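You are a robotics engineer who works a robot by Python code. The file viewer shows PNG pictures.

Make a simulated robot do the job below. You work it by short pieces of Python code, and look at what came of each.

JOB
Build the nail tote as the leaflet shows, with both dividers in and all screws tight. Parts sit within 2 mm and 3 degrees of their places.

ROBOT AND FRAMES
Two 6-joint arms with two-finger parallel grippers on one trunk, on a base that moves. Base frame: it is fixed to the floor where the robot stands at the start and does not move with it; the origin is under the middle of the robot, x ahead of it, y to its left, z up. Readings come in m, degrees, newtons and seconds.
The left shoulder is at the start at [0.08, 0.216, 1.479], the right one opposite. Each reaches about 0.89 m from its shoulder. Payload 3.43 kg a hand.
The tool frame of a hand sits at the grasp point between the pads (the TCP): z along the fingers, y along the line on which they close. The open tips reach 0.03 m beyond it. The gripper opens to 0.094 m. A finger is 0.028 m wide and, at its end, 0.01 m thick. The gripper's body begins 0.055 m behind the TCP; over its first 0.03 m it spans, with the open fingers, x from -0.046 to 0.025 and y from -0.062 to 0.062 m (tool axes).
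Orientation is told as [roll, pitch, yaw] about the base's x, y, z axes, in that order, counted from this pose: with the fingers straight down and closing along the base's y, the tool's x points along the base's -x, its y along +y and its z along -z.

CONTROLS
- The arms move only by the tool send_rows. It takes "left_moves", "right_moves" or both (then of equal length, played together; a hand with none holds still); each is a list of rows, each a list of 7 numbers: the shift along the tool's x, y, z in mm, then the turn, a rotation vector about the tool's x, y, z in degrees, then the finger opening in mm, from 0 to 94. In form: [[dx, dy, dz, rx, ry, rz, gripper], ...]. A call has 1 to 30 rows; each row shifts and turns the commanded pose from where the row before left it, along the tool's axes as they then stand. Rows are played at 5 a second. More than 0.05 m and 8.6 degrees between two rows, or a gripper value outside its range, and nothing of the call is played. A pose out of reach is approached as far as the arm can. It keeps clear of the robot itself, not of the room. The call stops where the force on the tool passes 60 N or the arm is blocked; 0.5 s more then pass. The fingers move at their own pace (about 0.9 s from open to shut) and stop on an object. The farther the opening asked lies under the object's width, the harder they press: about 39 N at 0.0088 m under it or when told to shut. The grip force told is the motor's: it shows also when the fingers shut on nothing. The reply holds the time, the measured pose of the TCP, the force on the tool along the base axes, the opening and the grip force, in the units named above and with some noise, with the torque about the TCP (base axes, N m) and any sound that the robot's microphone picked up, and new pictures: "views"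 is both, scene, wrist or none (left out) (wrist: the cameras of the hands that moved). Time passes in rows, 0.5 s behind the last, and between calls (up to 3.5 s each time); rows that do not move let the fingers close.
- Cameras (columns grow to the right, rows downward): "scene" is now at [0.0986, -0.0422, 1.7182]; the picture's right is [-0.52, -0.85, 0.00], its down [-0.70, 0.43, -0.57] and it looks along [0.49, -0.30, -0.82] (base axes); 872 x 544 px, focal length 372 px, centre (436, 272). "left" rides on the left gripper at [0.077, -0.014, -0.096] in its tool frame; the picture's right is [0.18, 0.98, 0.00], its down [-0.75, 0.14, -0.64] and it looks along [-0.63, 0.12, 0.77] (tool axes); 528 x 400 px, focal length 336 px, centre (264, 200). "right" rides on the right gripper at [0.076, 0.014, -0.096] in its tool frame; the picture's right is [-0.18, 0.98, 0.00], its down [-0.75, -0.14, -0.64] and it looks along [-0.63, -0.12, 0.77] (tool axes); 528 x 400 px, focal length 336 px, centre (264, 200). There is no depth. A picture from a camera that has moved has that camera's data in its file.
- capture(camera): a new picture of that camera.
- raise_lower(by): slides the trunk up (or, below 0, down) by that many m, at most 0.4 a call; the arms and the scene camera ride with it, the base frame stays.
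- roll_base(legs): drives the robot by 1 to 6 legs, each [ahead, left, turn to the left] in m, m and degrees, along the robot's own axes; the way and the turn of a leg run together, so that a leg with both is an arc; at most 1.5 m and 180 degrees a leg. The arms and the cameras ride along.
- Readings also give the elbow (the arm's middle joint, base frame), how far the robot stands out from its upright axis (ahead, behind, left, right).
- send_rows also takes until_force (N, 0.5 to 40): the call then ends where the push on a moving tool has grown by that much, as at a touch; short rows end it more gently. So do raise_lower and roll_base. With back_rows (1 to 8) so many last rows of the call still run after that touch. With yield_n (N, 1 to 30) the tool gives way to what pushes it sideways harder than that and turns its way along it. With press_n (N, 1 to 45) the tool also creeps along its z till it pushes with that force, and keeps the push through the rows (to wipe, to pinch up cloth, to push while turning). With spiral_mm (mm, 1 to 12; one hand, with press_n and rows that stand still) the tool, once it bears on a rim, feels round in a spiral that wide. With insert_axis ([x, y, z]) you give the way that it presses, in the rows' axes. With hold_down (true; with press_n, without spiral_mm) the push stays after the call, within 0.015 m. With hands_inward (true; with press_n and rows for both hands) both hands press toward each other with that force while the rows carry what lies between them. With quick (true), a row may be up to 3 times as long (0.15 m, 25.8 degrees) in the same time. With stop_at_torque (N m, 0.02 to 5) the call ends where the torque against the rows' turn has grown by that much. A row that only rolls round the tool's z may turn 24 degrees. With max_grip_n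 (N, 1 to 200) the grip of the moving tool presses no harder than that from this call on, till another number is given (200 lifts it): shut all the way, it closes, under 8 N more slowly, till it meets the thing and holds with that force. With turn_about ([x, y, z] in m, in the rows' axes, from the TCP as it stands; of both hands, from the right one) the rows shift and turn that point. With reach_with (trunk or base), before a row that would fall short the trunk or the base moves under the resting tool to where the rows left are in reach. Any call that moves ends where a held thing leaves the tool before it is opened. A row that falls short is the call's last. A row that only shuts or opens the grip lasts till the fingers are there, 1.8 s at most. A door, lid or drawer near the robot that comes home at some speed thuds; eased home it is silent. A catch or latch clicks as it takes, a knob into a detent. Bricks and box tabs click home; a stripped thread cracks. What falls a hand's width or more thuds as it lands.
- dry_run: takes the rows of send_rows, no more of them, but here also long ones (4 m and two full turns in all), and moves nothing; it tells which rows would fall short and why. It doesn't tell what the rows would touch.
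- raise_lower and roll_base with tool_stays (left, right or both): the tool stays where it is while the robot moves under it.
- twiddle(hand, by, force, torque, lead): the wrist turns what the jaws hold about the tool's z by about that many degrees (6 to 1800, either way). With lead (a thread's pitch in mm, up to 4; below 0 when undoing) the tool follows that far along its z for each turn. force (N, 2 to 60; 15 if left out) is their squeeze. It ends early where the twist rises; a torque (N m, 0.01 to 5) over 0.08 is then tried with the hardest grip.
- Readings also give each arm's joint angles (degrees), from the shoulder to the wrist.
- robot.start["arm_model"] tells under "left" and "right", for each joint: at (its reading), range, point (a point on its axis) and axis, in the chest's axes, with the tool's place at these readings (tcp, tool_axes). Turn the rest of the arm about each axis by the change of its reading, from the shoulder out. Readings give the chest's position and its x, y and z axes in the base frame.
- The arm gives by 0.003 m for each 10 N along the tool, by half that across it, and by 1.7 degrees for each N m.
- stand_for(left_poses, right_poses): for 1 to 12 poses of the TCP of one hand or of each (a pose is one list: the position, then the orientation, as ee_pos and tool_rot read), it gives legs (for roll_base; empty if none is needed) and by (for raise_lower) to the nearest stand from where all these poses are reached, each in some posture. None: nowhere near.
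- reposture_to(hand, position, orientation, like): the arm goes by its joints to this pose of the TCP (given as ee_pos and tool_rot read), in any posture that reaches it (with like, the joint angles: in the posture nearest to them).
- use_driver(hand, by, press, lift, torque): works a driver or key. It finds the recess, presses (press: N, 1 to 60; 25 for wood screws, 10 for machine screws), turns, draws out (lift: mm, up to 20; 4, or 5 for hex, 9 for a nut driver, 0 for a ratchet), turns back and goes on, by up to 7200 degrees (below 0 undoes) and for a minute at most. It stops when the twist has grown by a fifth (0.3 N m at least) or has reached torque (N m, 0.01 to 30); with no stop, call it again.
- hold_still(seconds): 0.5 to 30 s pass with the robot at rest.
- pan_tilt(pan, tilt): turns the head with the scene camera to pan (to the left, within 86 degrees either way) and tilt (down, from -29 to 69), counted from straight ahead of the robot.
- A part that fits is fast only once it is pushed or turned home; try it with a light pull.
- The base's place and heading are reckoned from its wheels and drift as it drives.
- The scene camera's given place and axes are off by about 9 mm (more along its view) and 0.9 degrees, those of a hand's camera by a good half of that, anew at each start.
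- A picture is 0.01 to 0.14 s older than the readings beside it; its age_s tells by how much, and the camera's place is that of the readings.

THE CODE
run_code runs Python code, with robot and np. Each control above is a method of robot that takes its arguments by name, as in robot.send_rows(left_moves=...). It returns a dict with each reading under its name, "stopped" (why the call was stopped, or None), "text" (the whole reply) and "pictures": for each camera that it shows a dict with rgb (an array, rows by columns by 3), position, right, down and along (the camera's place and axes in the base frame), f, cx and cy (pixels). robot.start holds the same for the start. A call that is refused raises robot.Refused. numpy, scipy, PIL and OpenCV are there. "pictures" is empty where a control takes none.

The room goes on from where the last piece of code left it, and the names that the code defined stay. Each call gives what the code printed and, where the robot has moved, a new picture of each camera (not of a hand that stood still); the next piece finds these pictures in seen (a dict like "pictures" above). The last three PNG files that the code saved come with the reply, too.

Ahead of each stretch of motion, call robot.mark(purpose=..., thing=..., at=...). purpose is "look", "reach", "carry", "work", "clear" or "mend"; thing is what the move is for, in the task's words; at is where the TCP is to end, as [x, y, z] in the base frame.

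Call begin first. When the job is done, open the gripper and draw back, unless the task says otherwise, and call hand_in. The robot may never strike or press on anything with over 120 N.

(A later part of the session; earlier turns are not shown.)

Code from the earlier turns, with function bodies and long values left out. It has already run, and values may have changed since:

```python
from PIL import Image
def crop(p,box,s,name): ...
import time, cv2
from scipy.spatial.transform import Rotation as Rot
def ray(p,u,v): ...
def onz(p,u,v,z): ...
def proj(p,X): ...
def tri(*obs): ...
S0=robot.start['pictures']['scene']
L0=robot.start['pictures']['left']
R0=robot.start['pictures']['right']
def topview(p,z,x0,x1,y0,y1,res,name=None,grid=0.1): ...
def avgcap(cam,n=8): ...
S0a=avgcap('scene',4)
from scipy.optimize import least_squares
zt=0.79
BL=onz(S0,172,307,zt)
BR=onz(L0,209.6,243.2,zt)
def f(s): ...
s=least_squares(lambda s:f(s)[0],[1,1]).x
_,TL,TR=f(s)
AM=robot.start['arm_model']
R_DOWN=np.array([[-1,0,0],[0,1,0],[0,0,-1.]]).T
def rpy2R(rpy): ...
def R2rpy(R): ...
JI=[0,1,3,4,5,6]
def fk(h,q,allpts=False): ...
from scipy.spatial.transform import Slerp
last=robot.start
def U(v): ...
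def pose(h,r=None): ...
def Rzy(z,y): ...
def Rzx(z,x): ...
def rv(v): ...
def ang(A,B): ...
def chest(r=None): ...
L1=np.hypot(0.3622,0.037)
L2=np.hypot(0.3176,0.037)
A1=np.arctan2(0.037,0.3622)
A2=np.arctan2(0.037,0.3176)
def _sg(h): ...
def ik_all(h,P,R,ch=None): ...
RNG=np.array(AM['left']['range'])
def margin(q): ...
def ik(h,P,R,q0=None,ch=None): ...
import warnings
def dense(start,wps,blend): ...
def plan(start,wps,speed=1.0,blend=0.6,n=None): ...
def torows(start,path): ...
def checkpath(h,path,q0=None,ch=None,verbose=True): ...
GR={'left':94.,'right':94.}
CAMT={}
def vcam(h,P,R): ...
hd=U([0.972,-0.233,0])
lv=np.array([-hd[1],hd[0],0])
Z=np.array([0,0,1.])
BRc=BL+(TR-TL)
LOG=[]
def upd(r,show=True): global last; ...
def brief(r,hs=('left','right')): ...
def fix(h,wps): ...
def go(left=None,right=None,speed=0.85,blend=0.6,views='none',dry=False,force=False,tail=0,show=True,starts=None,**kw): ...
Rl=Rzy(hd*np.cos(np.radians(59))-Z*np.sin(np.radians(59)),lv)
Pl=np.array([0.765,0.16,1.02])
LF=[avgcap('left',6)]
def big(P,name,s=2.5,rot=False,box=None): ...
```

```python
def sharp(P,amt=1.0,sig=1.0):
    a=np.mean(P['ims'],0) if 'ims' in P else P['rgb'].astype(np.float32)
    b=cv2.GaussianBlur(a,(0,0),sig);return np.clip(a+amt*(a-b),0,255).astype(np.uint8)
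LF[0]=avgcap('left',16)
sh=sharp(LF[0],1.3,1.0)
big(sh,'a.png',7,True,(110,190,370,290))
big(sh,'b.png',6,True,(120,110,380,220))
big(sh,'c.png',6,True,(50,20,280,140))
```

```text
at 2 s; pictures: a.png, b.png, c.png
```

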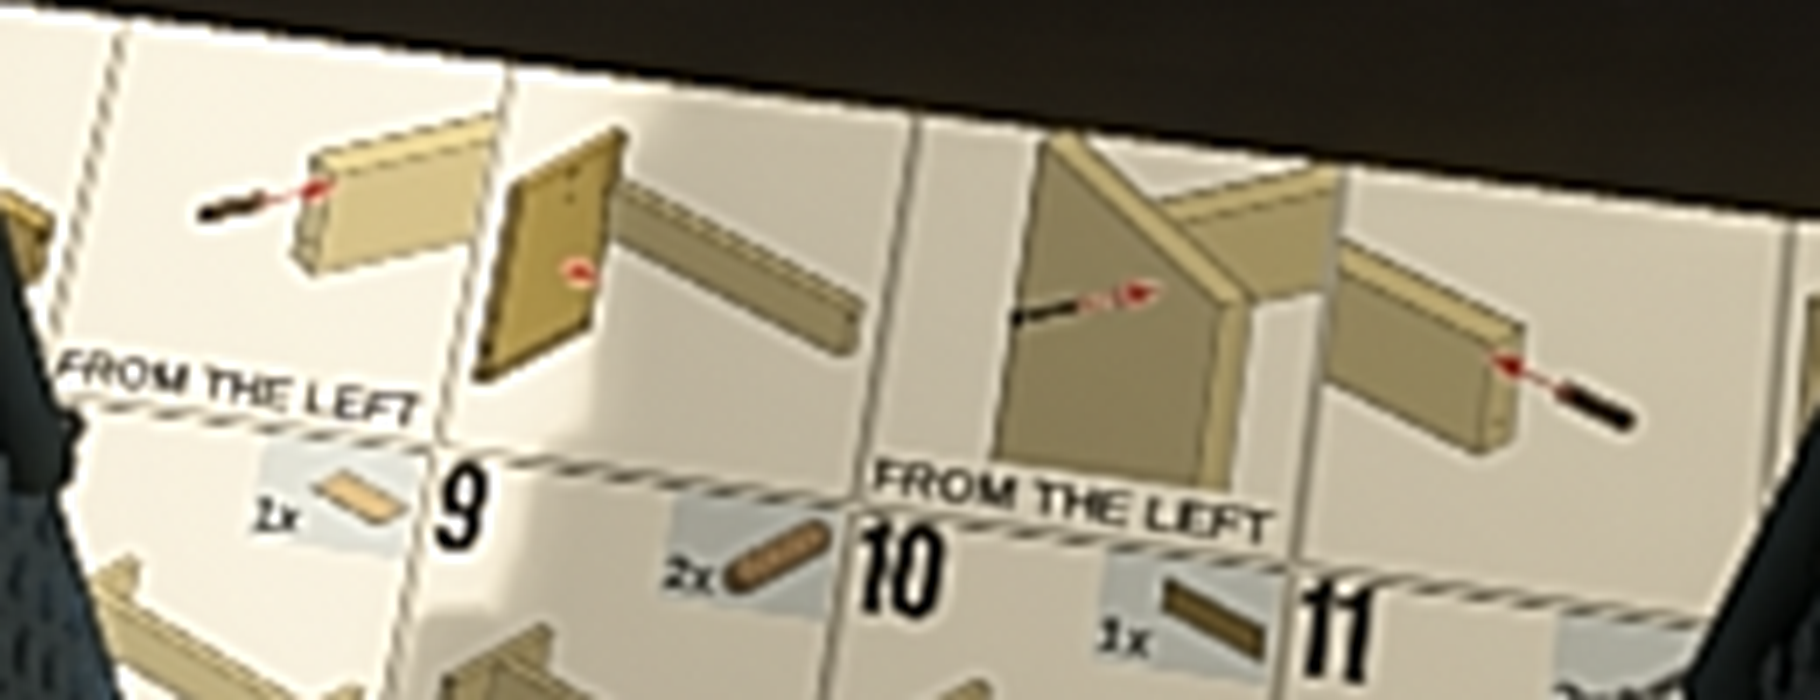

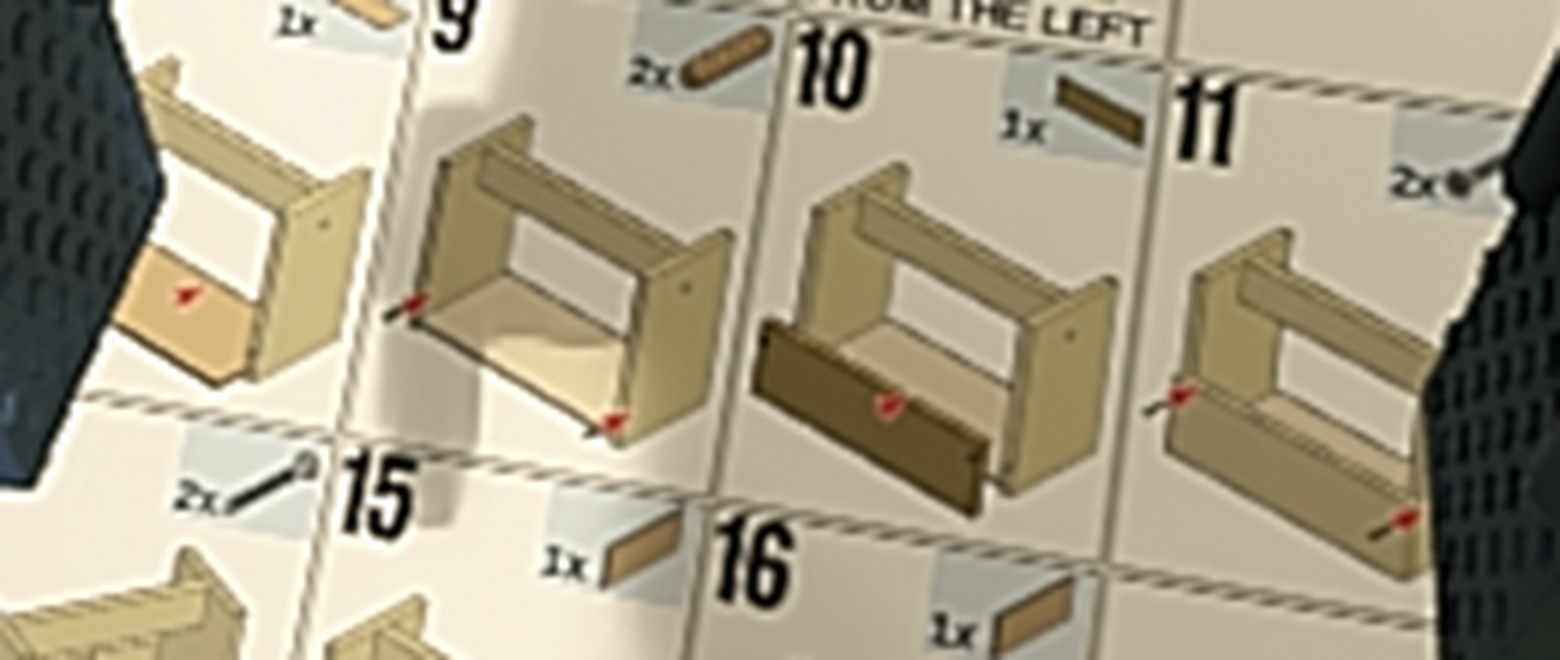

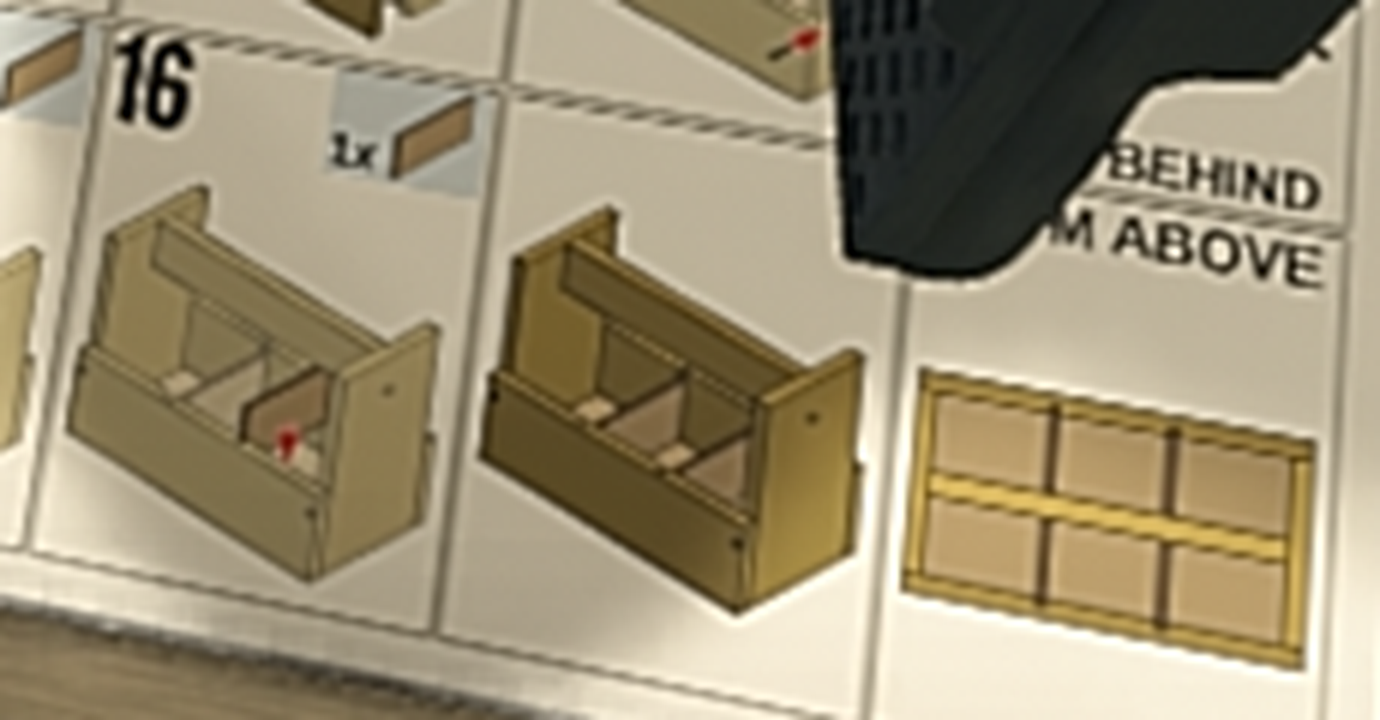

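```python
big(sh,'a.png',7,True,(260,40,470,170))
S1=avgcap('scene',12)
big(sharp(S1,0.6),'b.png',8,False,(190,170,330,300))
big(sharp(S1,0.6),'c.png',9,False,(410,255,580,350))
```

```text
at 2 s; pictures: a.png, b.png, c.png
```

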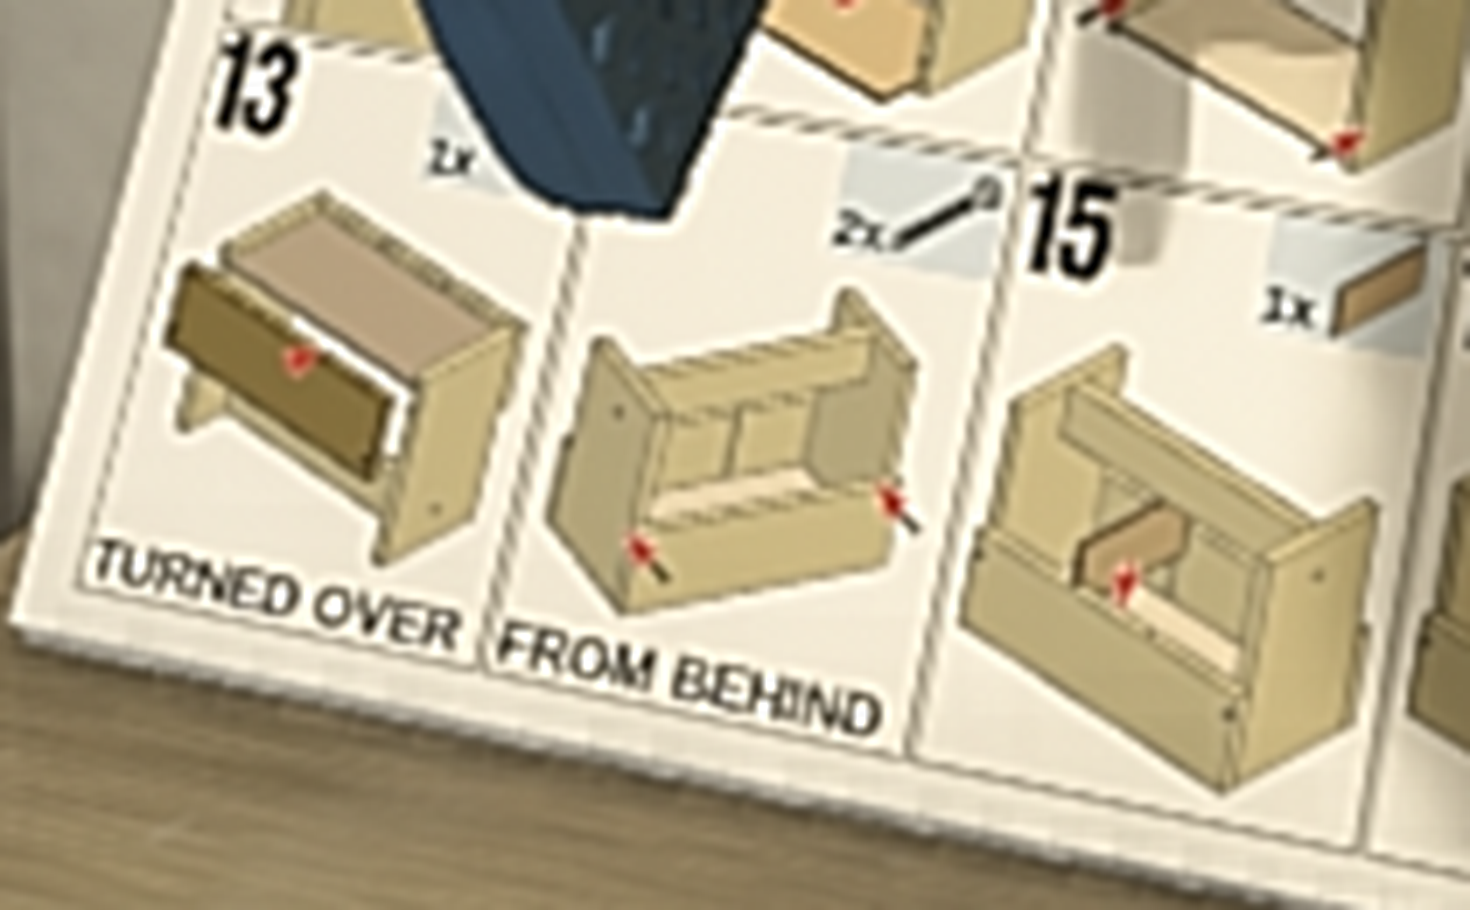

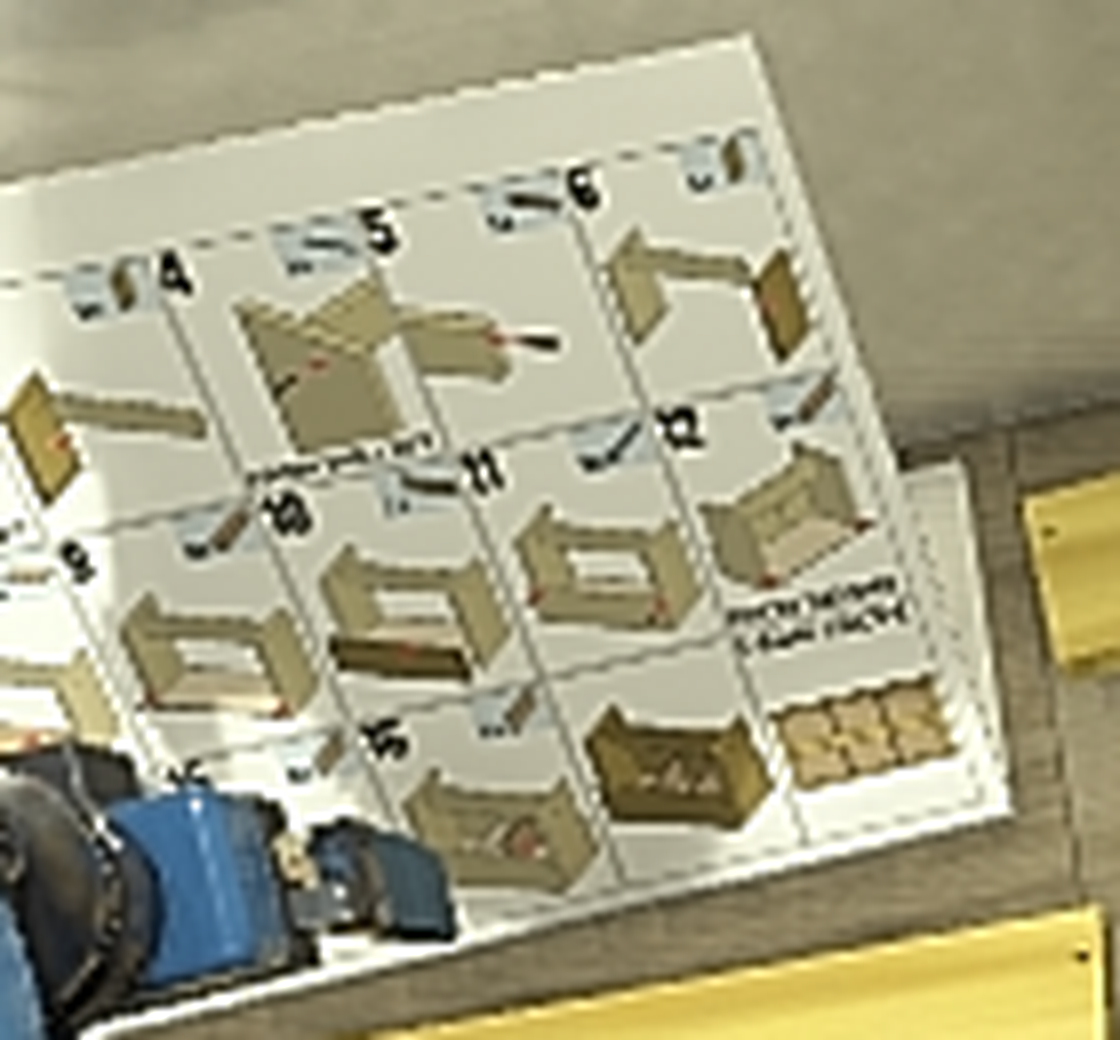

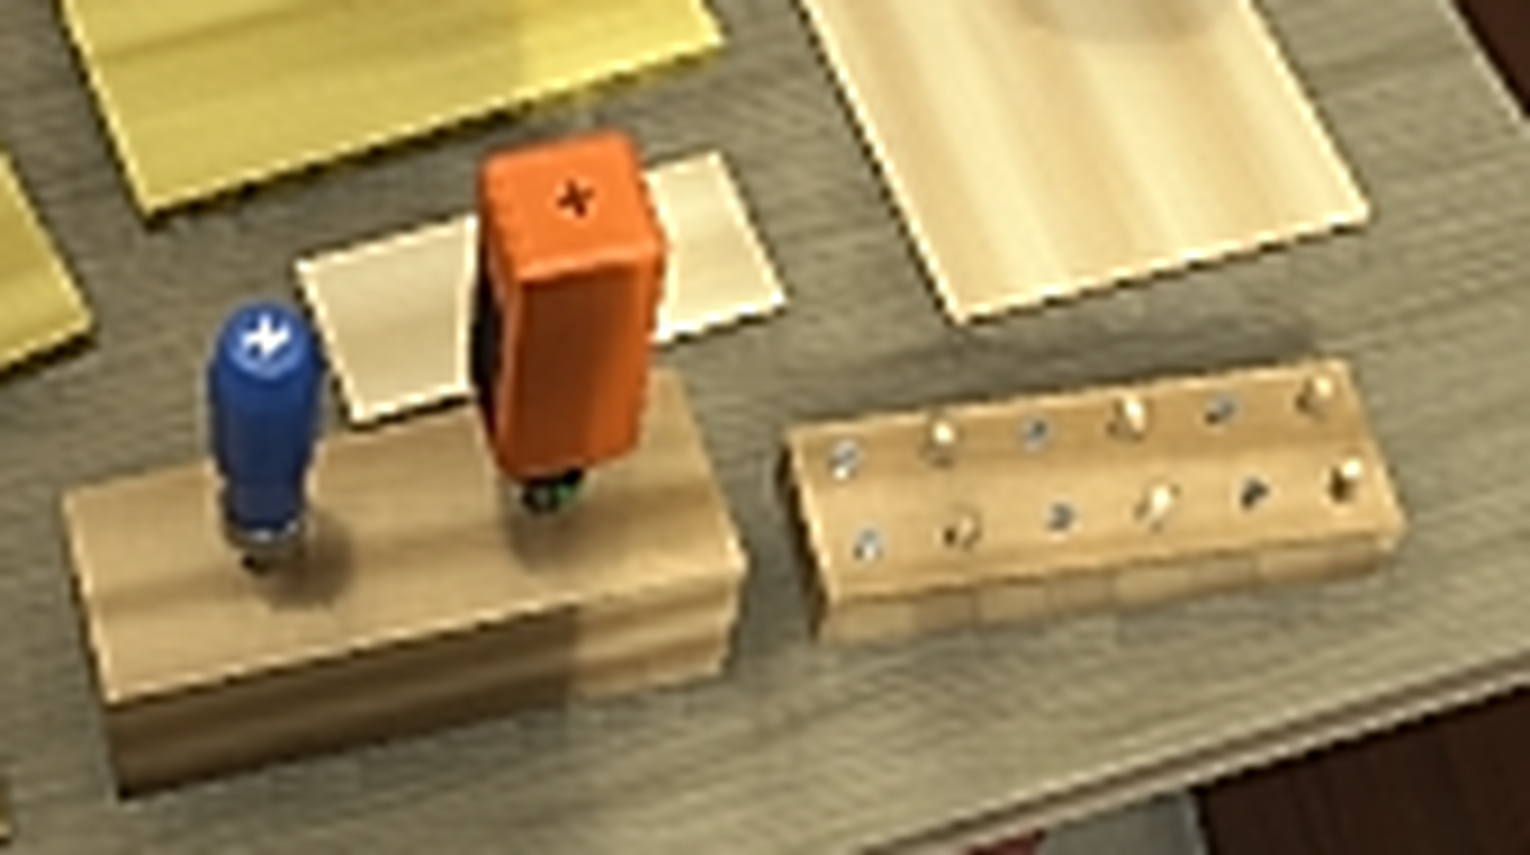

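```python
def planeview(p,O,ex,ey,a0,a1,b0,b1,res,name=None,grid=0.05,img=None):
    xs=np.arange(a1,a0,-res);ys=np.arange(b1,b0,-res)
    X,Y=np.meshgrid(xs,ys,indexing='ij')
    W=O+X[...,None]*ex+Y[...,None]*ey
    uv=proj(p,W).astype(np.float32)
    im=np.ascontiguousarray(cv2.remap(p['rgb'] if img is None else img,uv[...,0]-0.5,uv[...,1]-0.5,cv2.INTER_CUBIC))
    if grid:
        for x in np.arange(np.ceil(a0/grid)*grid,a1,grid):
            r=int(round((a1-x)/res));cv2.putText(im,'%.3f'%x,(2,r+4),0,0.4,(255,0,0),1)
            for y in np.arange(np.ceil(b0/grid)*grid,b1,grid):
                c=int(round((b1-y)/res));cv2.drawMarker(im,(c,r),(255,0,0),cv2.MARKER_CROSS,5,1)
        for y in np.arange(np.ceil(b0/grid)*grid,b1,grid):
            c=int(round((b1-y)/res));cv2.putText(im,'%.3f'%y,(c-20,12),0,0.4,(255,0,0),1)
    if name: Image.fromarray(im).save(name)
    return im
th=np.radians(-13.6);eu=np.array([np.cos(th),np.sin(th),0]);ev=np.array([-np.sin(th),np.cos(th),0])
planeview(S1,np.array([0,0,0.79]),eu,ev,0.3,1.1,-0.85,0.6,0.0009,'a.png',0.1);
```

```text
at 2 s; pictures: a.png
```

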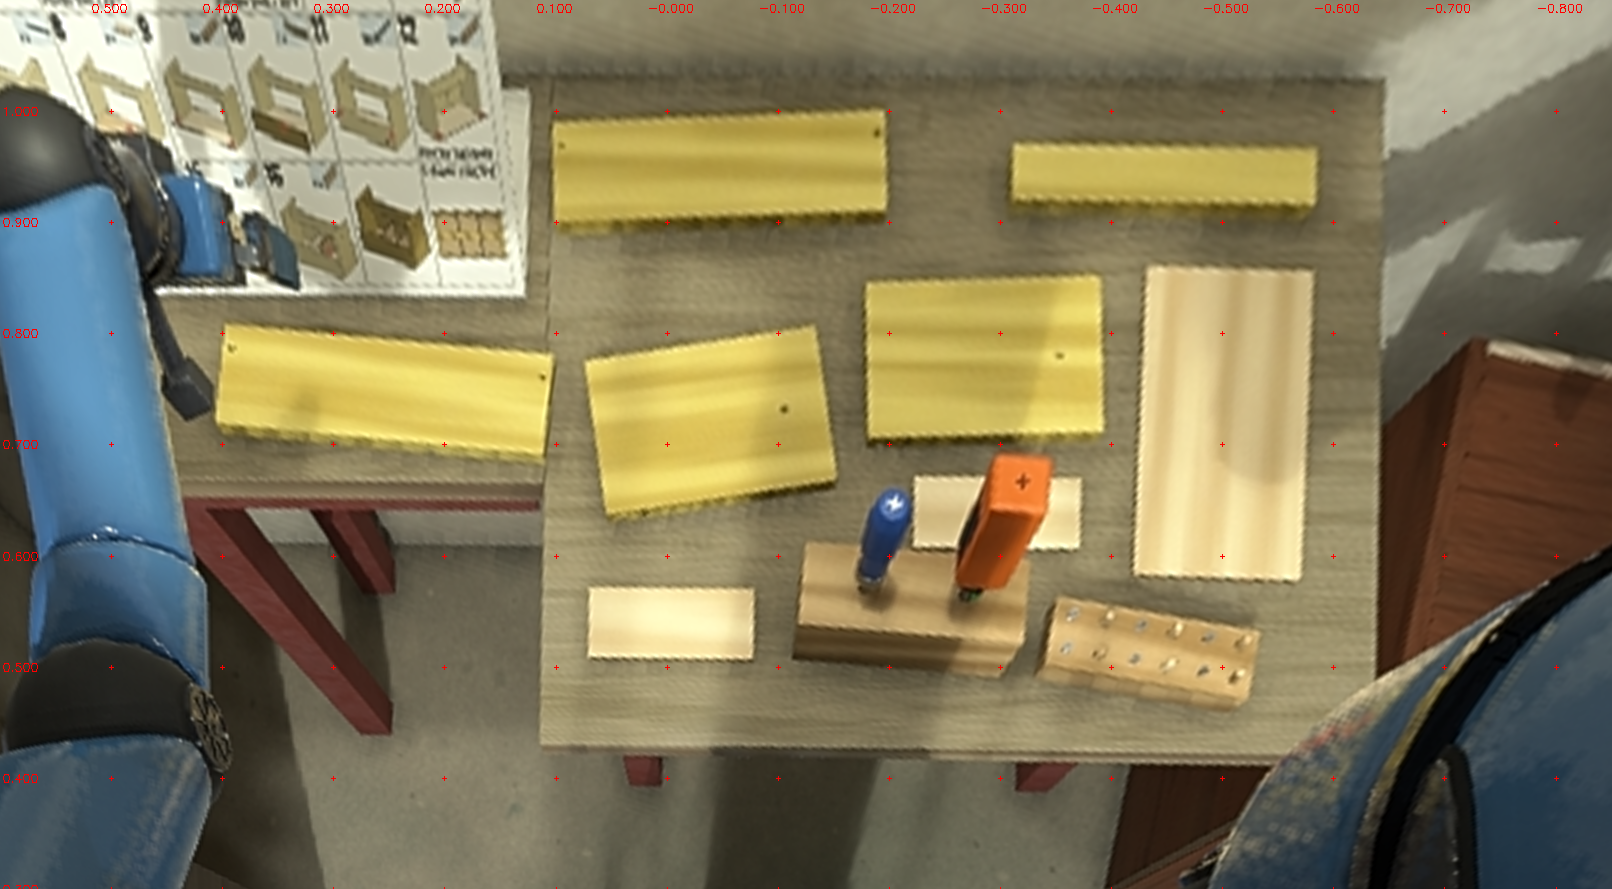

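```python
TAB=dict(o=np.zeros(3),th=-13.6)
def Tp(u,v,z): return TAB['o']+rv([0,0,TAB['th']])@np.array([u,v,z])
def Td(a,el=0):
    a=np.radians(a+TAB['th']);e=np.radians(el);return np.array([np.cos(a)*np.cos(e),np.sin(a)*np.cos(e),np.sin(e)])
def toT(P): return rv([0,0,-TAB['th']])@(np.asarray(P)-TAB['o'])
def chT(u,v,psi,z): return Tp(u,v,z),rv([0,0,psi+TAB['th']])
def Rdown(a): return Rzx(-Z,-Td(a))   # camera looks toward table azimuth a
def show_ik(h,P,R,ch,tag=''):
    s=ik_all(h,P,R,ch);s=[q for q in s if margin(q)>-12]
    print(tag,[(q.round(0)[JI].tolist(),round(margin(q))) for q in s])
r=robot.capture(camera='left');print(r['left_ee_pos'],r['left_tool_rot'])
ch=chT(0.2,-0.3,-25,1.26)
show_ik('left',Tp(0.944,-0.385,0.822),Rdown(-90),ch,'handle')
show_ik('left',Tp(0.944,-0.385,0.87),Rdown(-90),ch,'handle up')
show_ik('left',Tp(0.90,-0.26,0.93),Rdown(-90),ch,'look')
for b in [(0.12,-0.30,0),(0.14,-0.28,0)]:
  print(b)
  Hp=np.array([b[0]+0.08+0.5,b[1]+0.216-0.438])
  print('Hp',Hp)
  for zc in (1.505,):
    ch=chT(*b,zc)
    for z in (1.29,1.27,1.24): show_ik('left',Tp(*Hp,z),Rdown(-40),ch,'screw %.2f'%z)
    for al in (10,25,40):
        show_ik('right',Tp(*Hp,0.925),Rzx(Td(al),-Z),ch,'hold camdown %d'%al)
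        show_ik('right',Tp(*Hp,0.935),Rzx(Td(al),Z),ch,'hold camup %d'%al)
    for z in (0.97,1.05):show_ik('left',Tp(0.54,-0.26,z),Rdown(-10),ch,'driver %.2f'%z)
    for z in (1.0,1.06):show_ik('left',Tp(0.52,-0.36,z),Rdown(-10),ch,'getscrew %.2f'%z)
  ch=chT(*b,1.36)
  show_ik('left',Tp(0.53,-0.39,0.87),Rdown(-10),ch,'dowel')
  show_ik('left',Tp(*Hp,1.10),Rdown(-40),ch,'dowel in')
  show_ik('left',Tp(0.78,-0.27,0.835),Rdown(0),ch,'E2')
  show_ik('left',Tp(0.53,0.12,0.80),Rzy(Td(-60),Z),ch,'notch')
  show_ik('left',Tp(0.53,0.12,0.80),Rzy(Td(-60),-Z),ch,'notch')
```

```text
Traceback (most recent call last):
  File "code10", line 12, in <module>
    r=robot.capture(camera='left');print(r['left_ee_pos'],r['left_tool_rot'])
                                         ~^^^^^^^^^^^^^^^
KeyError: 'left_ee_pos'
at 2 s; pictures: none, as the robot has not moved
```

```python
print(r.keys(),r['text']);print({k:v for k,v in r['pictures']['left'].items() if k!='rgb'});print(vcam('left',*pose('left')))
for i in range(3): print(robot.capture(camera='left')['pictures']['left']['position'])
ch=chT(0.2,-0.3,-25,1.26)
show_ik('left',Tp(0.944,-0.385,0.822),Rdown(-90),ch,'handle')
show_ik('left',Tp(0.944,-0.385,0.87),Rdown(-90),ch,'handle up')
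show_ik('left',Tp(0.90,-0.26,0.93),Rdown(-90),ch,'look')
for b in [(0.12,-0.30,0)]:
  print(b)
  Hp=np.array([b[0]+0.08+0.5,b[1]+0.216-0.438])
  print('Hp',Hp)
  for zc in (1.505,):
    ch=chT(*b,zc)
    for z in (1.29,1.27,1.24): show_ik('left',Tp(*Hp,z),Rdown(-40),ch,'screw %.2f'%z)
    for al in (10,25,40):
        show_ik('right',Tp(*Hp,0.925),Rzx(Td(al),-Z),ch,'hold camdown %d'%al)
        show_ik('right',Tp(*Hp,0.935),Rzx(Td(al),Z),ch,'hold camup %d'%al)
    for z in (0.97,1.05):show_ik('left',Tp(0.54,-0.26,z),Rdown(-10),ch,'driver %.2f'%z)
    for z in (1.0,1.06):show_ik('left',Tp(0.52,-0.36,z),Rdown(-10),ch,'getscrew %.2f'%z)
  ch=chT(*b,1.36)
  show_ik('left',Tp(0.53,-0.39,0.87),Rdown(-10),ch,'dowel')
  show_ik('left',Tp(*Hp,1.10),Rdown(-40),ch,'dowel in')
  show_ik('left',Tp(0.78,-0.27,0.835),Rdown(0),ch,'E2')
  show_ik('left',Tp(0.53,0.12,0.80),Rzy(Td(-60),Z),ch,'notch')
  show_ik('left',Tp(0.53,0.12,0.80),Rzy(Td(-60),-Z),ch,'notch')
```

```text
dict_keys(['stopped', 'text', 'taken', 'pictures']) taken
{'position': array([0.6478, 0.1743, 1.0648]), 'right': array([ 0.0774,  0.9931, -0.0885]), 'down': array([0.3419, 0.0569, 0.938 ]), 'along': array([ 0.9365, -0.1029, -0.3352]), 'f': 335.7, 'cx': 264.0, 'cy': 200.0, 'age_s': 0.038}
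{'position': array([0.6487, 0.1751, 1.0647]), 'right': array([ 0.0756,  0.9937, -0.0832]), 'down': array([0.3427, 0.0524, 0.938 ]), 'along': array([ 0.9364, -0.0994, -0.3366]), 'f': 335.7, 'cx': 264, 'cy': 200}
[0.6478 0.1743 1.0648]
[0.6478 0.1743 1.0648]
[0.6478 0.1743 1.0648]
handle [([2.0, 54.0, 33.0, 0.0, -87.0, -67.0], 28)]
handle up [([2.0, 53.0, 44.0, 0.0, -97.0, -67.0], 18)]
look [([12.0, 39.0, 81.0, 0.0, -121.0, -77.0], -6)]
(0.12, -0.3, 0)
Hp [ 0.7   -0.522]
screw 1.29 [([-41.0, 71.0, 40.0, 0.0, -110.0, 1.0], 5)]
screw 1.27 [([-41.0, 69.0, 39.0, 0.0, -108.0, 1.0], 7)]
screw 1.24 [([-41.0, 67.0, 38.0, 0.0, -105.0, 1.0], 10)]
hold camdown 10 [([8.0, 6.0, 47.0, 152.0, -41.0, -158.0], 12), ([8.0, 6.0, 47.0, -28.0, 41.0, 22.0], 45)]
hold camup 10 [([8.0, 4.0, 51.0, 150.0, -39.0, 24.0], 14), ([8.0, 4.0, 51.0, -30.0, 39.0, -156.0], 16)]
hold camdown 25 [([16.0, 12.0, 38.0, 126.0, -55.0, -142.0], 30), ([16.0, 12.0, 38.0, -54.0, 55.0, 38.0], 36)]
hold camup 25 [([16.0, 9.0, 44.0, 124.0, -53.0, 42.0], 40), ([16.0, 9.0, 44.0, -56.0, 53.0, -138.0], 34)]
hold camdown 40 []
hold camup 40 [([22.0, 21.0, 25.0, 110.0, -70.0, 43.0], 23), ([22.0, 21.0, 25.0, -70.0, 70.0, -137.0], 23)]
driver 0.97 [([-27.0, 4.0, 97.0, 0.0, -102.0, 17.0], 13)]
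driver 1.05 [([-27.0, 7.0, 109.0, 0.0, -116.0, 17.0], -1)]
getscrew 1.00 [([-41.0, 11.0, 94.0, 0.0, -105.0, 31.0], 10)]
getscrew 1.06 [([-41.0, 13.0, 102.0, 0.0, -116.0, 31.0], -1)]
dowel [([-43.0, 16.0, 90.0, 0.0, -106.0, 33.0], 9)]
dowel in [([-41.0, 68.0, 38.0, 0.0, -105.0, 1.0], 10)]
E2 []
notch []
notch []
at 2 s; pictures: none, as the robot has not moved
```

```python
def campose(h):
    """tool pose implied by a fresh capture (camera place is given without reading noise)"""
    P=robot.capture(camera=h)['pictures'][h];return P
Rl=rv([0,-18,0])@rpy2R([0,0,-65]);Pl=np.array([0.574,0.378,1.18])
Rr=rv([0,0,30])@rv([0,-30,0])@R_DOWN;Pr=np.array([0.42,-0.36,1.21])
robot.mark(purpose='reach',thing='handle',at=Tp(0.944,-0.385,0.822).tolist())
r=go(left=[([0.66,0.27,1.11],None),(Pl,Rl)] if False else [(Pl,Rl)],right=[(Pr,Rr)])
PIC=[]
def snap(cams=('scene','left','right'),n=4,tag=''):
    out={}
    for c in cams:
        P=avgcap(c,n);P['cam']=c;P['read']={k:v for k,v in last.items() if k!='pictures'};P['tag']=tag;P['stand']=STAND[0];P['id']=len(PIC);PIC.append(P);out[c]=P
    print('pics',{c:out[c]['id'] for c in out})
    return out
STAND=[0]
for P,c,rd in ((S0a,'scene',robot.start),(L0,'left',robot.start),(R0,'right',robot.start),(LF[0],'left',LOG[0]),(S1,'scene',LOG[0])):
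    P=dict(P);P.update(cam=c,read={k:v for k,v in rd.items() if k!='pictures'},tag='',stand=0,id=len(PIC));PIC.append(P)
s=snap()
b=Tp(0.20,-0.30,0)
r=upd(robot.roll_base(legs=[[float(b[0]),float(b[1]),-38.6]]));STAND[0]=1
print(r['robot x, y, heading'],r['chest position'],r['stands out'])
```

```text
left rows 12 min margin -2.4 max step 8.1 end [  21.   29.    0.  105.    7. -117.  -82.]
right rows 12 min margin -15.6 max step 8.1 end [  38.   14.    0.  135.   37. -130.  -39.]
Traceback (most recent call last):
  File "code12", line 8, in <module>
    r=go(left=[([0.66,0.27,1.11],None),(Pl,Rl)] if False else [(Pl,Rl)],right=[(Pr,Rr)])
  File "code6", line 36, in go
    if not ok and not force: raise RuntimeError('path not ok')
                             ^^^^^^^^^^^^^^^^^^^^^^^^^^^^^^^^^
RuntimeError: path not ok
at 2 s; pictures: none, as the robot has not moved
```

```python
Rl=rv([0,0,18])@rv([0,-28,0])@rpy2R([0,0,-83]);Pl=np.array([0.58,0.378,1.17])
Rr=rv([0,0,25])@rv([0,-50,0])@R_DOWN;Pr=np.array([0.50,-0.36,1.17])
robot.mark(purpose='reach',thing='handle',at=Tp(0.944,-0.385,0.822).tolist())
r=go(left=[(Pl,Rl)],right=[(Pr,Rr)])
PIC=[]
def snap(cams=('scene','left','right'),n=4,tag=''):
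    out={}
    for c in cams:
        P=avgcap(c,n);P['mean']=np.mean(P.pop('ims'),0);P['cam']=c;P['read']={k:v for k,v in last.items() if k!='pictures'};P['tag']=tag;P['stand']=STAND[0];P['id']=len(PIC);PIC.append(P);out[c]=P
    print('pics',{c:out[c]['id'] for c in out})
    return out
STAND=[0]
for P,c,rd in ((S0a,'scene',robot.start),(L0,'left',robot.start),(R0,'right',robot.start),(LF[0],'left',LOG[0]),(S1,'scene',LOG[0])):
    P=dict(P);P.update(cam=c,read={k:v for k,v in rd.items() if k!='pictures'},tag='',stand=0,id=len(PIC));PIC.append(P)
s=snap()
```

```text
left rows 13 min margin 9.3 max step 7.7 end [  18.   23.    0.  111.    0. -106.  -83.]
right rows 13 min margin -0.6 max step 6.7 end [ 37.   7.   0. 123.  43. -98. -43.]
Traceback (most recent call last):
  File "code13", line 5, in <module>
    r=go(left=[(Pl,Rl)],right=[(Pr,Rr)])
  File "code6", line 36, in go
    if not ok and not force: raise RuntimeError('path not ok')
                             ^^^^^^^^^^^^^^^^^^^^^^^^^^^^^^^^^
RuntimeError: path not ok
at 2 s; pictures: none, as the robot has not moved
```

```python
r=go(left=[(Pl,Rl)],right=[([0.39,-0.57,1.07],rv([0,0,5])@rv([0,-28,0])@R_DOWN),(Pr,Rr)])
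PIC=[]
def snap(cams=('scene','left','right'),n=4,tag=''):
    out={}
    for c in cams:
        P=avgcap(c,n);P['mean']=np.mean(P.pop('ims'),0);P['cam']=c;P['read']={k:v for k,v in last.items() if k!='pictures'};P['tag']=tag;P['stand']=STAND[0];P['id']=len(PIC);PIC.append(P);out[c]=P
    print('pics',{c:out[c]['id'] for c in out})
    return out
STAND=[0]
for P,c,rd in ((S0a,'scene',robot.start),(L0,'left',robot.start),(R0,'right',robot.start),(LF[0],'left',LOG[0]),(S1,'scene',LOG[0])):
    P=dict(P);P.update(cam=c,read={k:v for k,v in rd.items() if k!='pictures'},tag='',stand=0,id=len(PIC));PIC.append(P)
s=snap()
print(Pl,R2rpy(Rl),Pr,R2rpy(Rr))
for h in ('left','right'):
    p,R=pose(h);P=s[h];print(R.T@(P['position']-p),R.T@np.column_stack([P['right'],P['down'],P['along']]))
```

```text
left rows 13 min margin 9.3 max step 7.7 end [  18.   23.    0.  111.    0. -106.  -83.]
right rows 13 min margin 6.7 max step 5.9 end [ 37.   7.   0. 123.  43. -98. -43.]
t 5.5 stopped: None
  left [0.5821, 0.3792, 1.1698] [27.7, -3.7, -66.1] F [-0.3, 0.1, 0.0] T [0.01, 0.02, 0.01] w 0.0941 gf 0.1
  right [0.5007, -0.3597, 1.1711] [-0.1, -50.1, 25.1] F [-0.5, 0.1, 0.3] T [-0.01, -0.01, 0.0] w 0.0942 gf 0.1
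  > left joints allow a turn about the tool's z of: [90.0, -250.0]
  > right joints allow a turn about the tool's z of: [210.0, -130.0]
pics {'scene': 5, 'left': 6, 'right': 7}
[0.58  0.378 1.17 ] [ 27.8227  -3.2799 -65.8126] [ 0.5  -0.36  1.17] [  0. -50.  25.]
[ 0.0781 -0.0144 -0.096 ] [[ 0.1877 -0.7535 -0.6301]
 [ 0.9822  0.1429  0.1217]
 [-0.0017 -0.6418  0.7669]]
[ 0.0751  0.0154 -0.0958] [[-0.1847 -0.7538 -0.6307]
 [ 0.9827 -0.1416 -0.1186]
 [ 0.0001 -0.6418  0.767 ]]
at 6 s; pictures: scene, right, left
```

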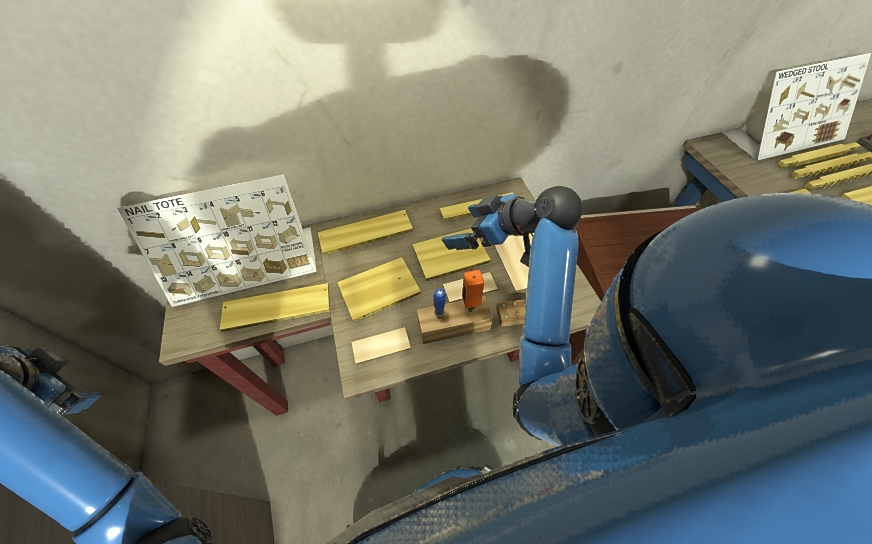

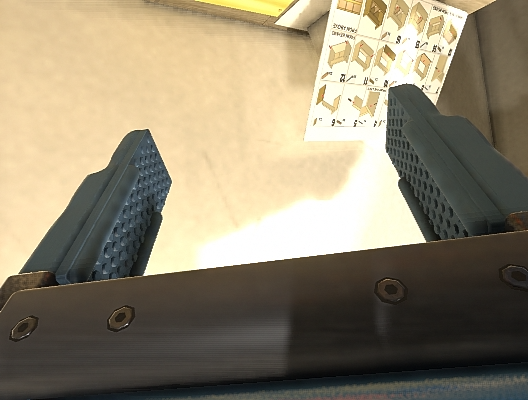

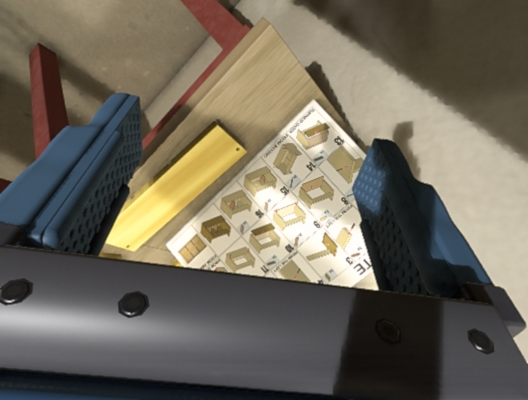

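```python
b=Tp(0.20,-0.30,0)
r=upd(robot.roll_base(legs=[[float(b[0]),float(b[1]),-38.6]]));STAND[0]=1
print(r['robot x, y, heading'],r['chest position'],r['stands out'])
robot.mark(purpose='look',thing='parts on the table',at=r['left_ee_pos'])
r=upd(robot.pan_tilt(pan=22,tilt=56))
s=snap()
for h in ('left','right'):
    p,R=pose(h);P=s[h];print(R.T@(P['position']-p),R.T@np.column_stack([P['right'],P['down'],P['along']]))
big(s['left'],'a.png',2)
```

```text
t 8.1 stopped: None
  left [0.6919, -0.4291, 1.1686] [27.7, -3.9, -105.6] F [0.1, 0.3, 0.9] T [-0.01, 0.02, 0.01] w 0.0941 gf 0.0
  right [0.1579, -0.9447, 1.173] [-0.4, -50.1, -14.4] F [0.3, 0.1, 0.0] T [-0.01, 0.02, 0.0] w 0.0942 gf 0.0
[-0.0015, -0.3519, -39.8] [0.0033, -0.347, 1.4776] [0.645, 0.397, 0.458, 0.483]
t 9.7 stopped: None
  left [0.691, -0.4329, 1.1706] [27.7, -3.7, -105.6] F [-0.5, -0.4, -0.6] T [0.0, 0.0, 0.0] w 0.0941 gf 0.1
  right [0.1574, -0.9496, 1.1713] [0.1, -50.1, -14.8] F [0.2, 0.8, 0.1] T [-0.04, -0.03, 0.0] w 0.0942 gf 0.1
pics {'scene': 8, 'left': 9, 'right': 10}
[ 0.0775 -0.0144 -0.095 ] [[ 0.1867 -0.7527 -0.6312]
 [ 0.9824  0.1424  0.1205]
 [-0.0007 -0.6426  0.7662]]
[ 0.0754  0.0152 -0.0966] [[-0.1834 -0.7528 -0.6322]
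 [ 0.9831 -0.142  -0.1161]
 [-0.0023 -0.6427  0.766 ]]
at 10 s; pictures: scene, right, left, a.png
```

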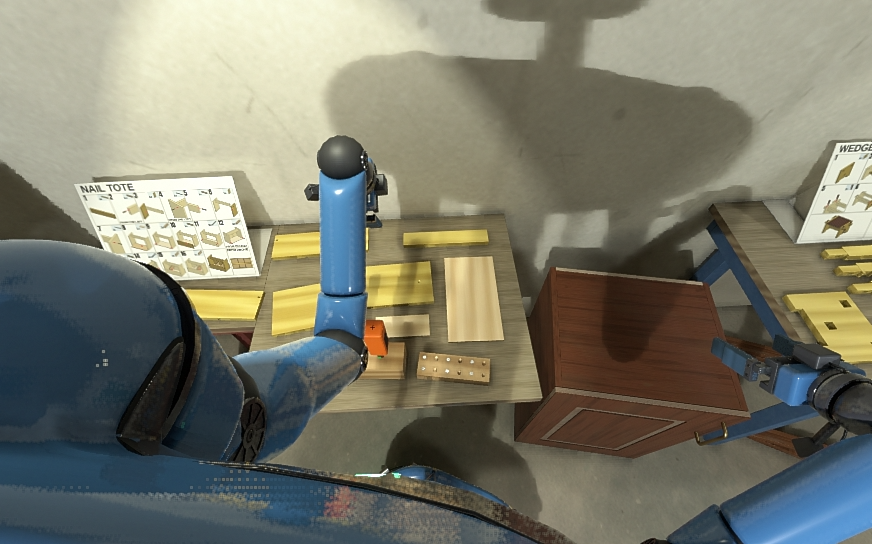

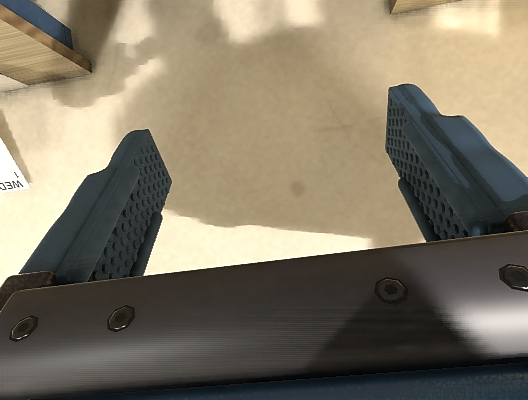

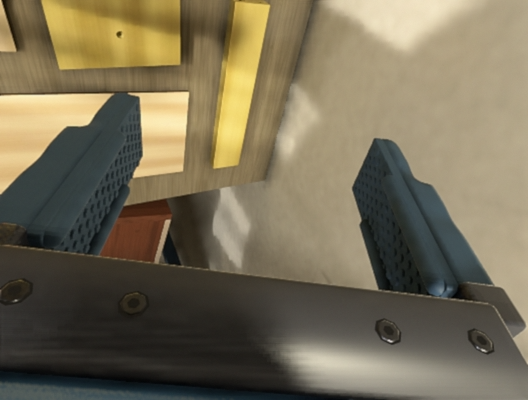

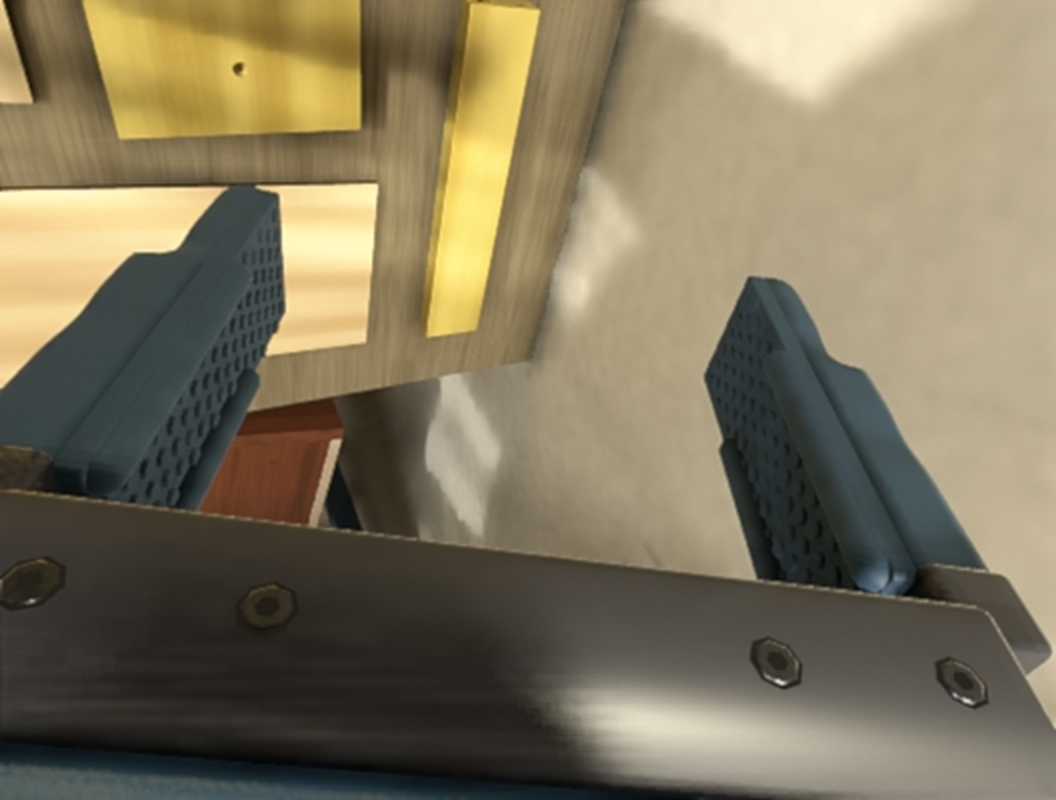

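```python
Sx=PIC[8];print({k:Sx[k] for k in ('position','right','down','along')})
planeview(Sx,np.array([0,0,0.79]),eu,ev,0.3,1.1,-1.1,0.3,0.001,'a.png',0.1);
print(toT(last['chest position']))
def leg_to(u,v,psi):
    x,y,hh=last['robot x, y, heading'];b=Tp(u,v,0);dth=psi+TAB['th']-hh
    d=rv([0,0,-hh-dth/2])@(b-np.array([x,y,0]));a=np.radians(dth)/2
    k=1 if abs(a)<1e-6 else a/np.sin(a)
    return [float(d[0]*k),float(d[1]*k),float(dth)]
print(leg_to(0.21,-0.31,-26.2))
```

```text
{'position': array([ 0.0998, -0.3959,  1.717 ]), 'right': array([-0.3054, -0.9522, -0.0003]), 'down': array([-0.7893,  0.2533, -0.5593]), 'along': array([ 0.5327, -0.1705, -0.829 ])}
[ 0.0851 -0.3428  1.4778]
[0.10108650685860916, 0.08632060633834737, 0.0]
at 10 s; pictures: a.png
```

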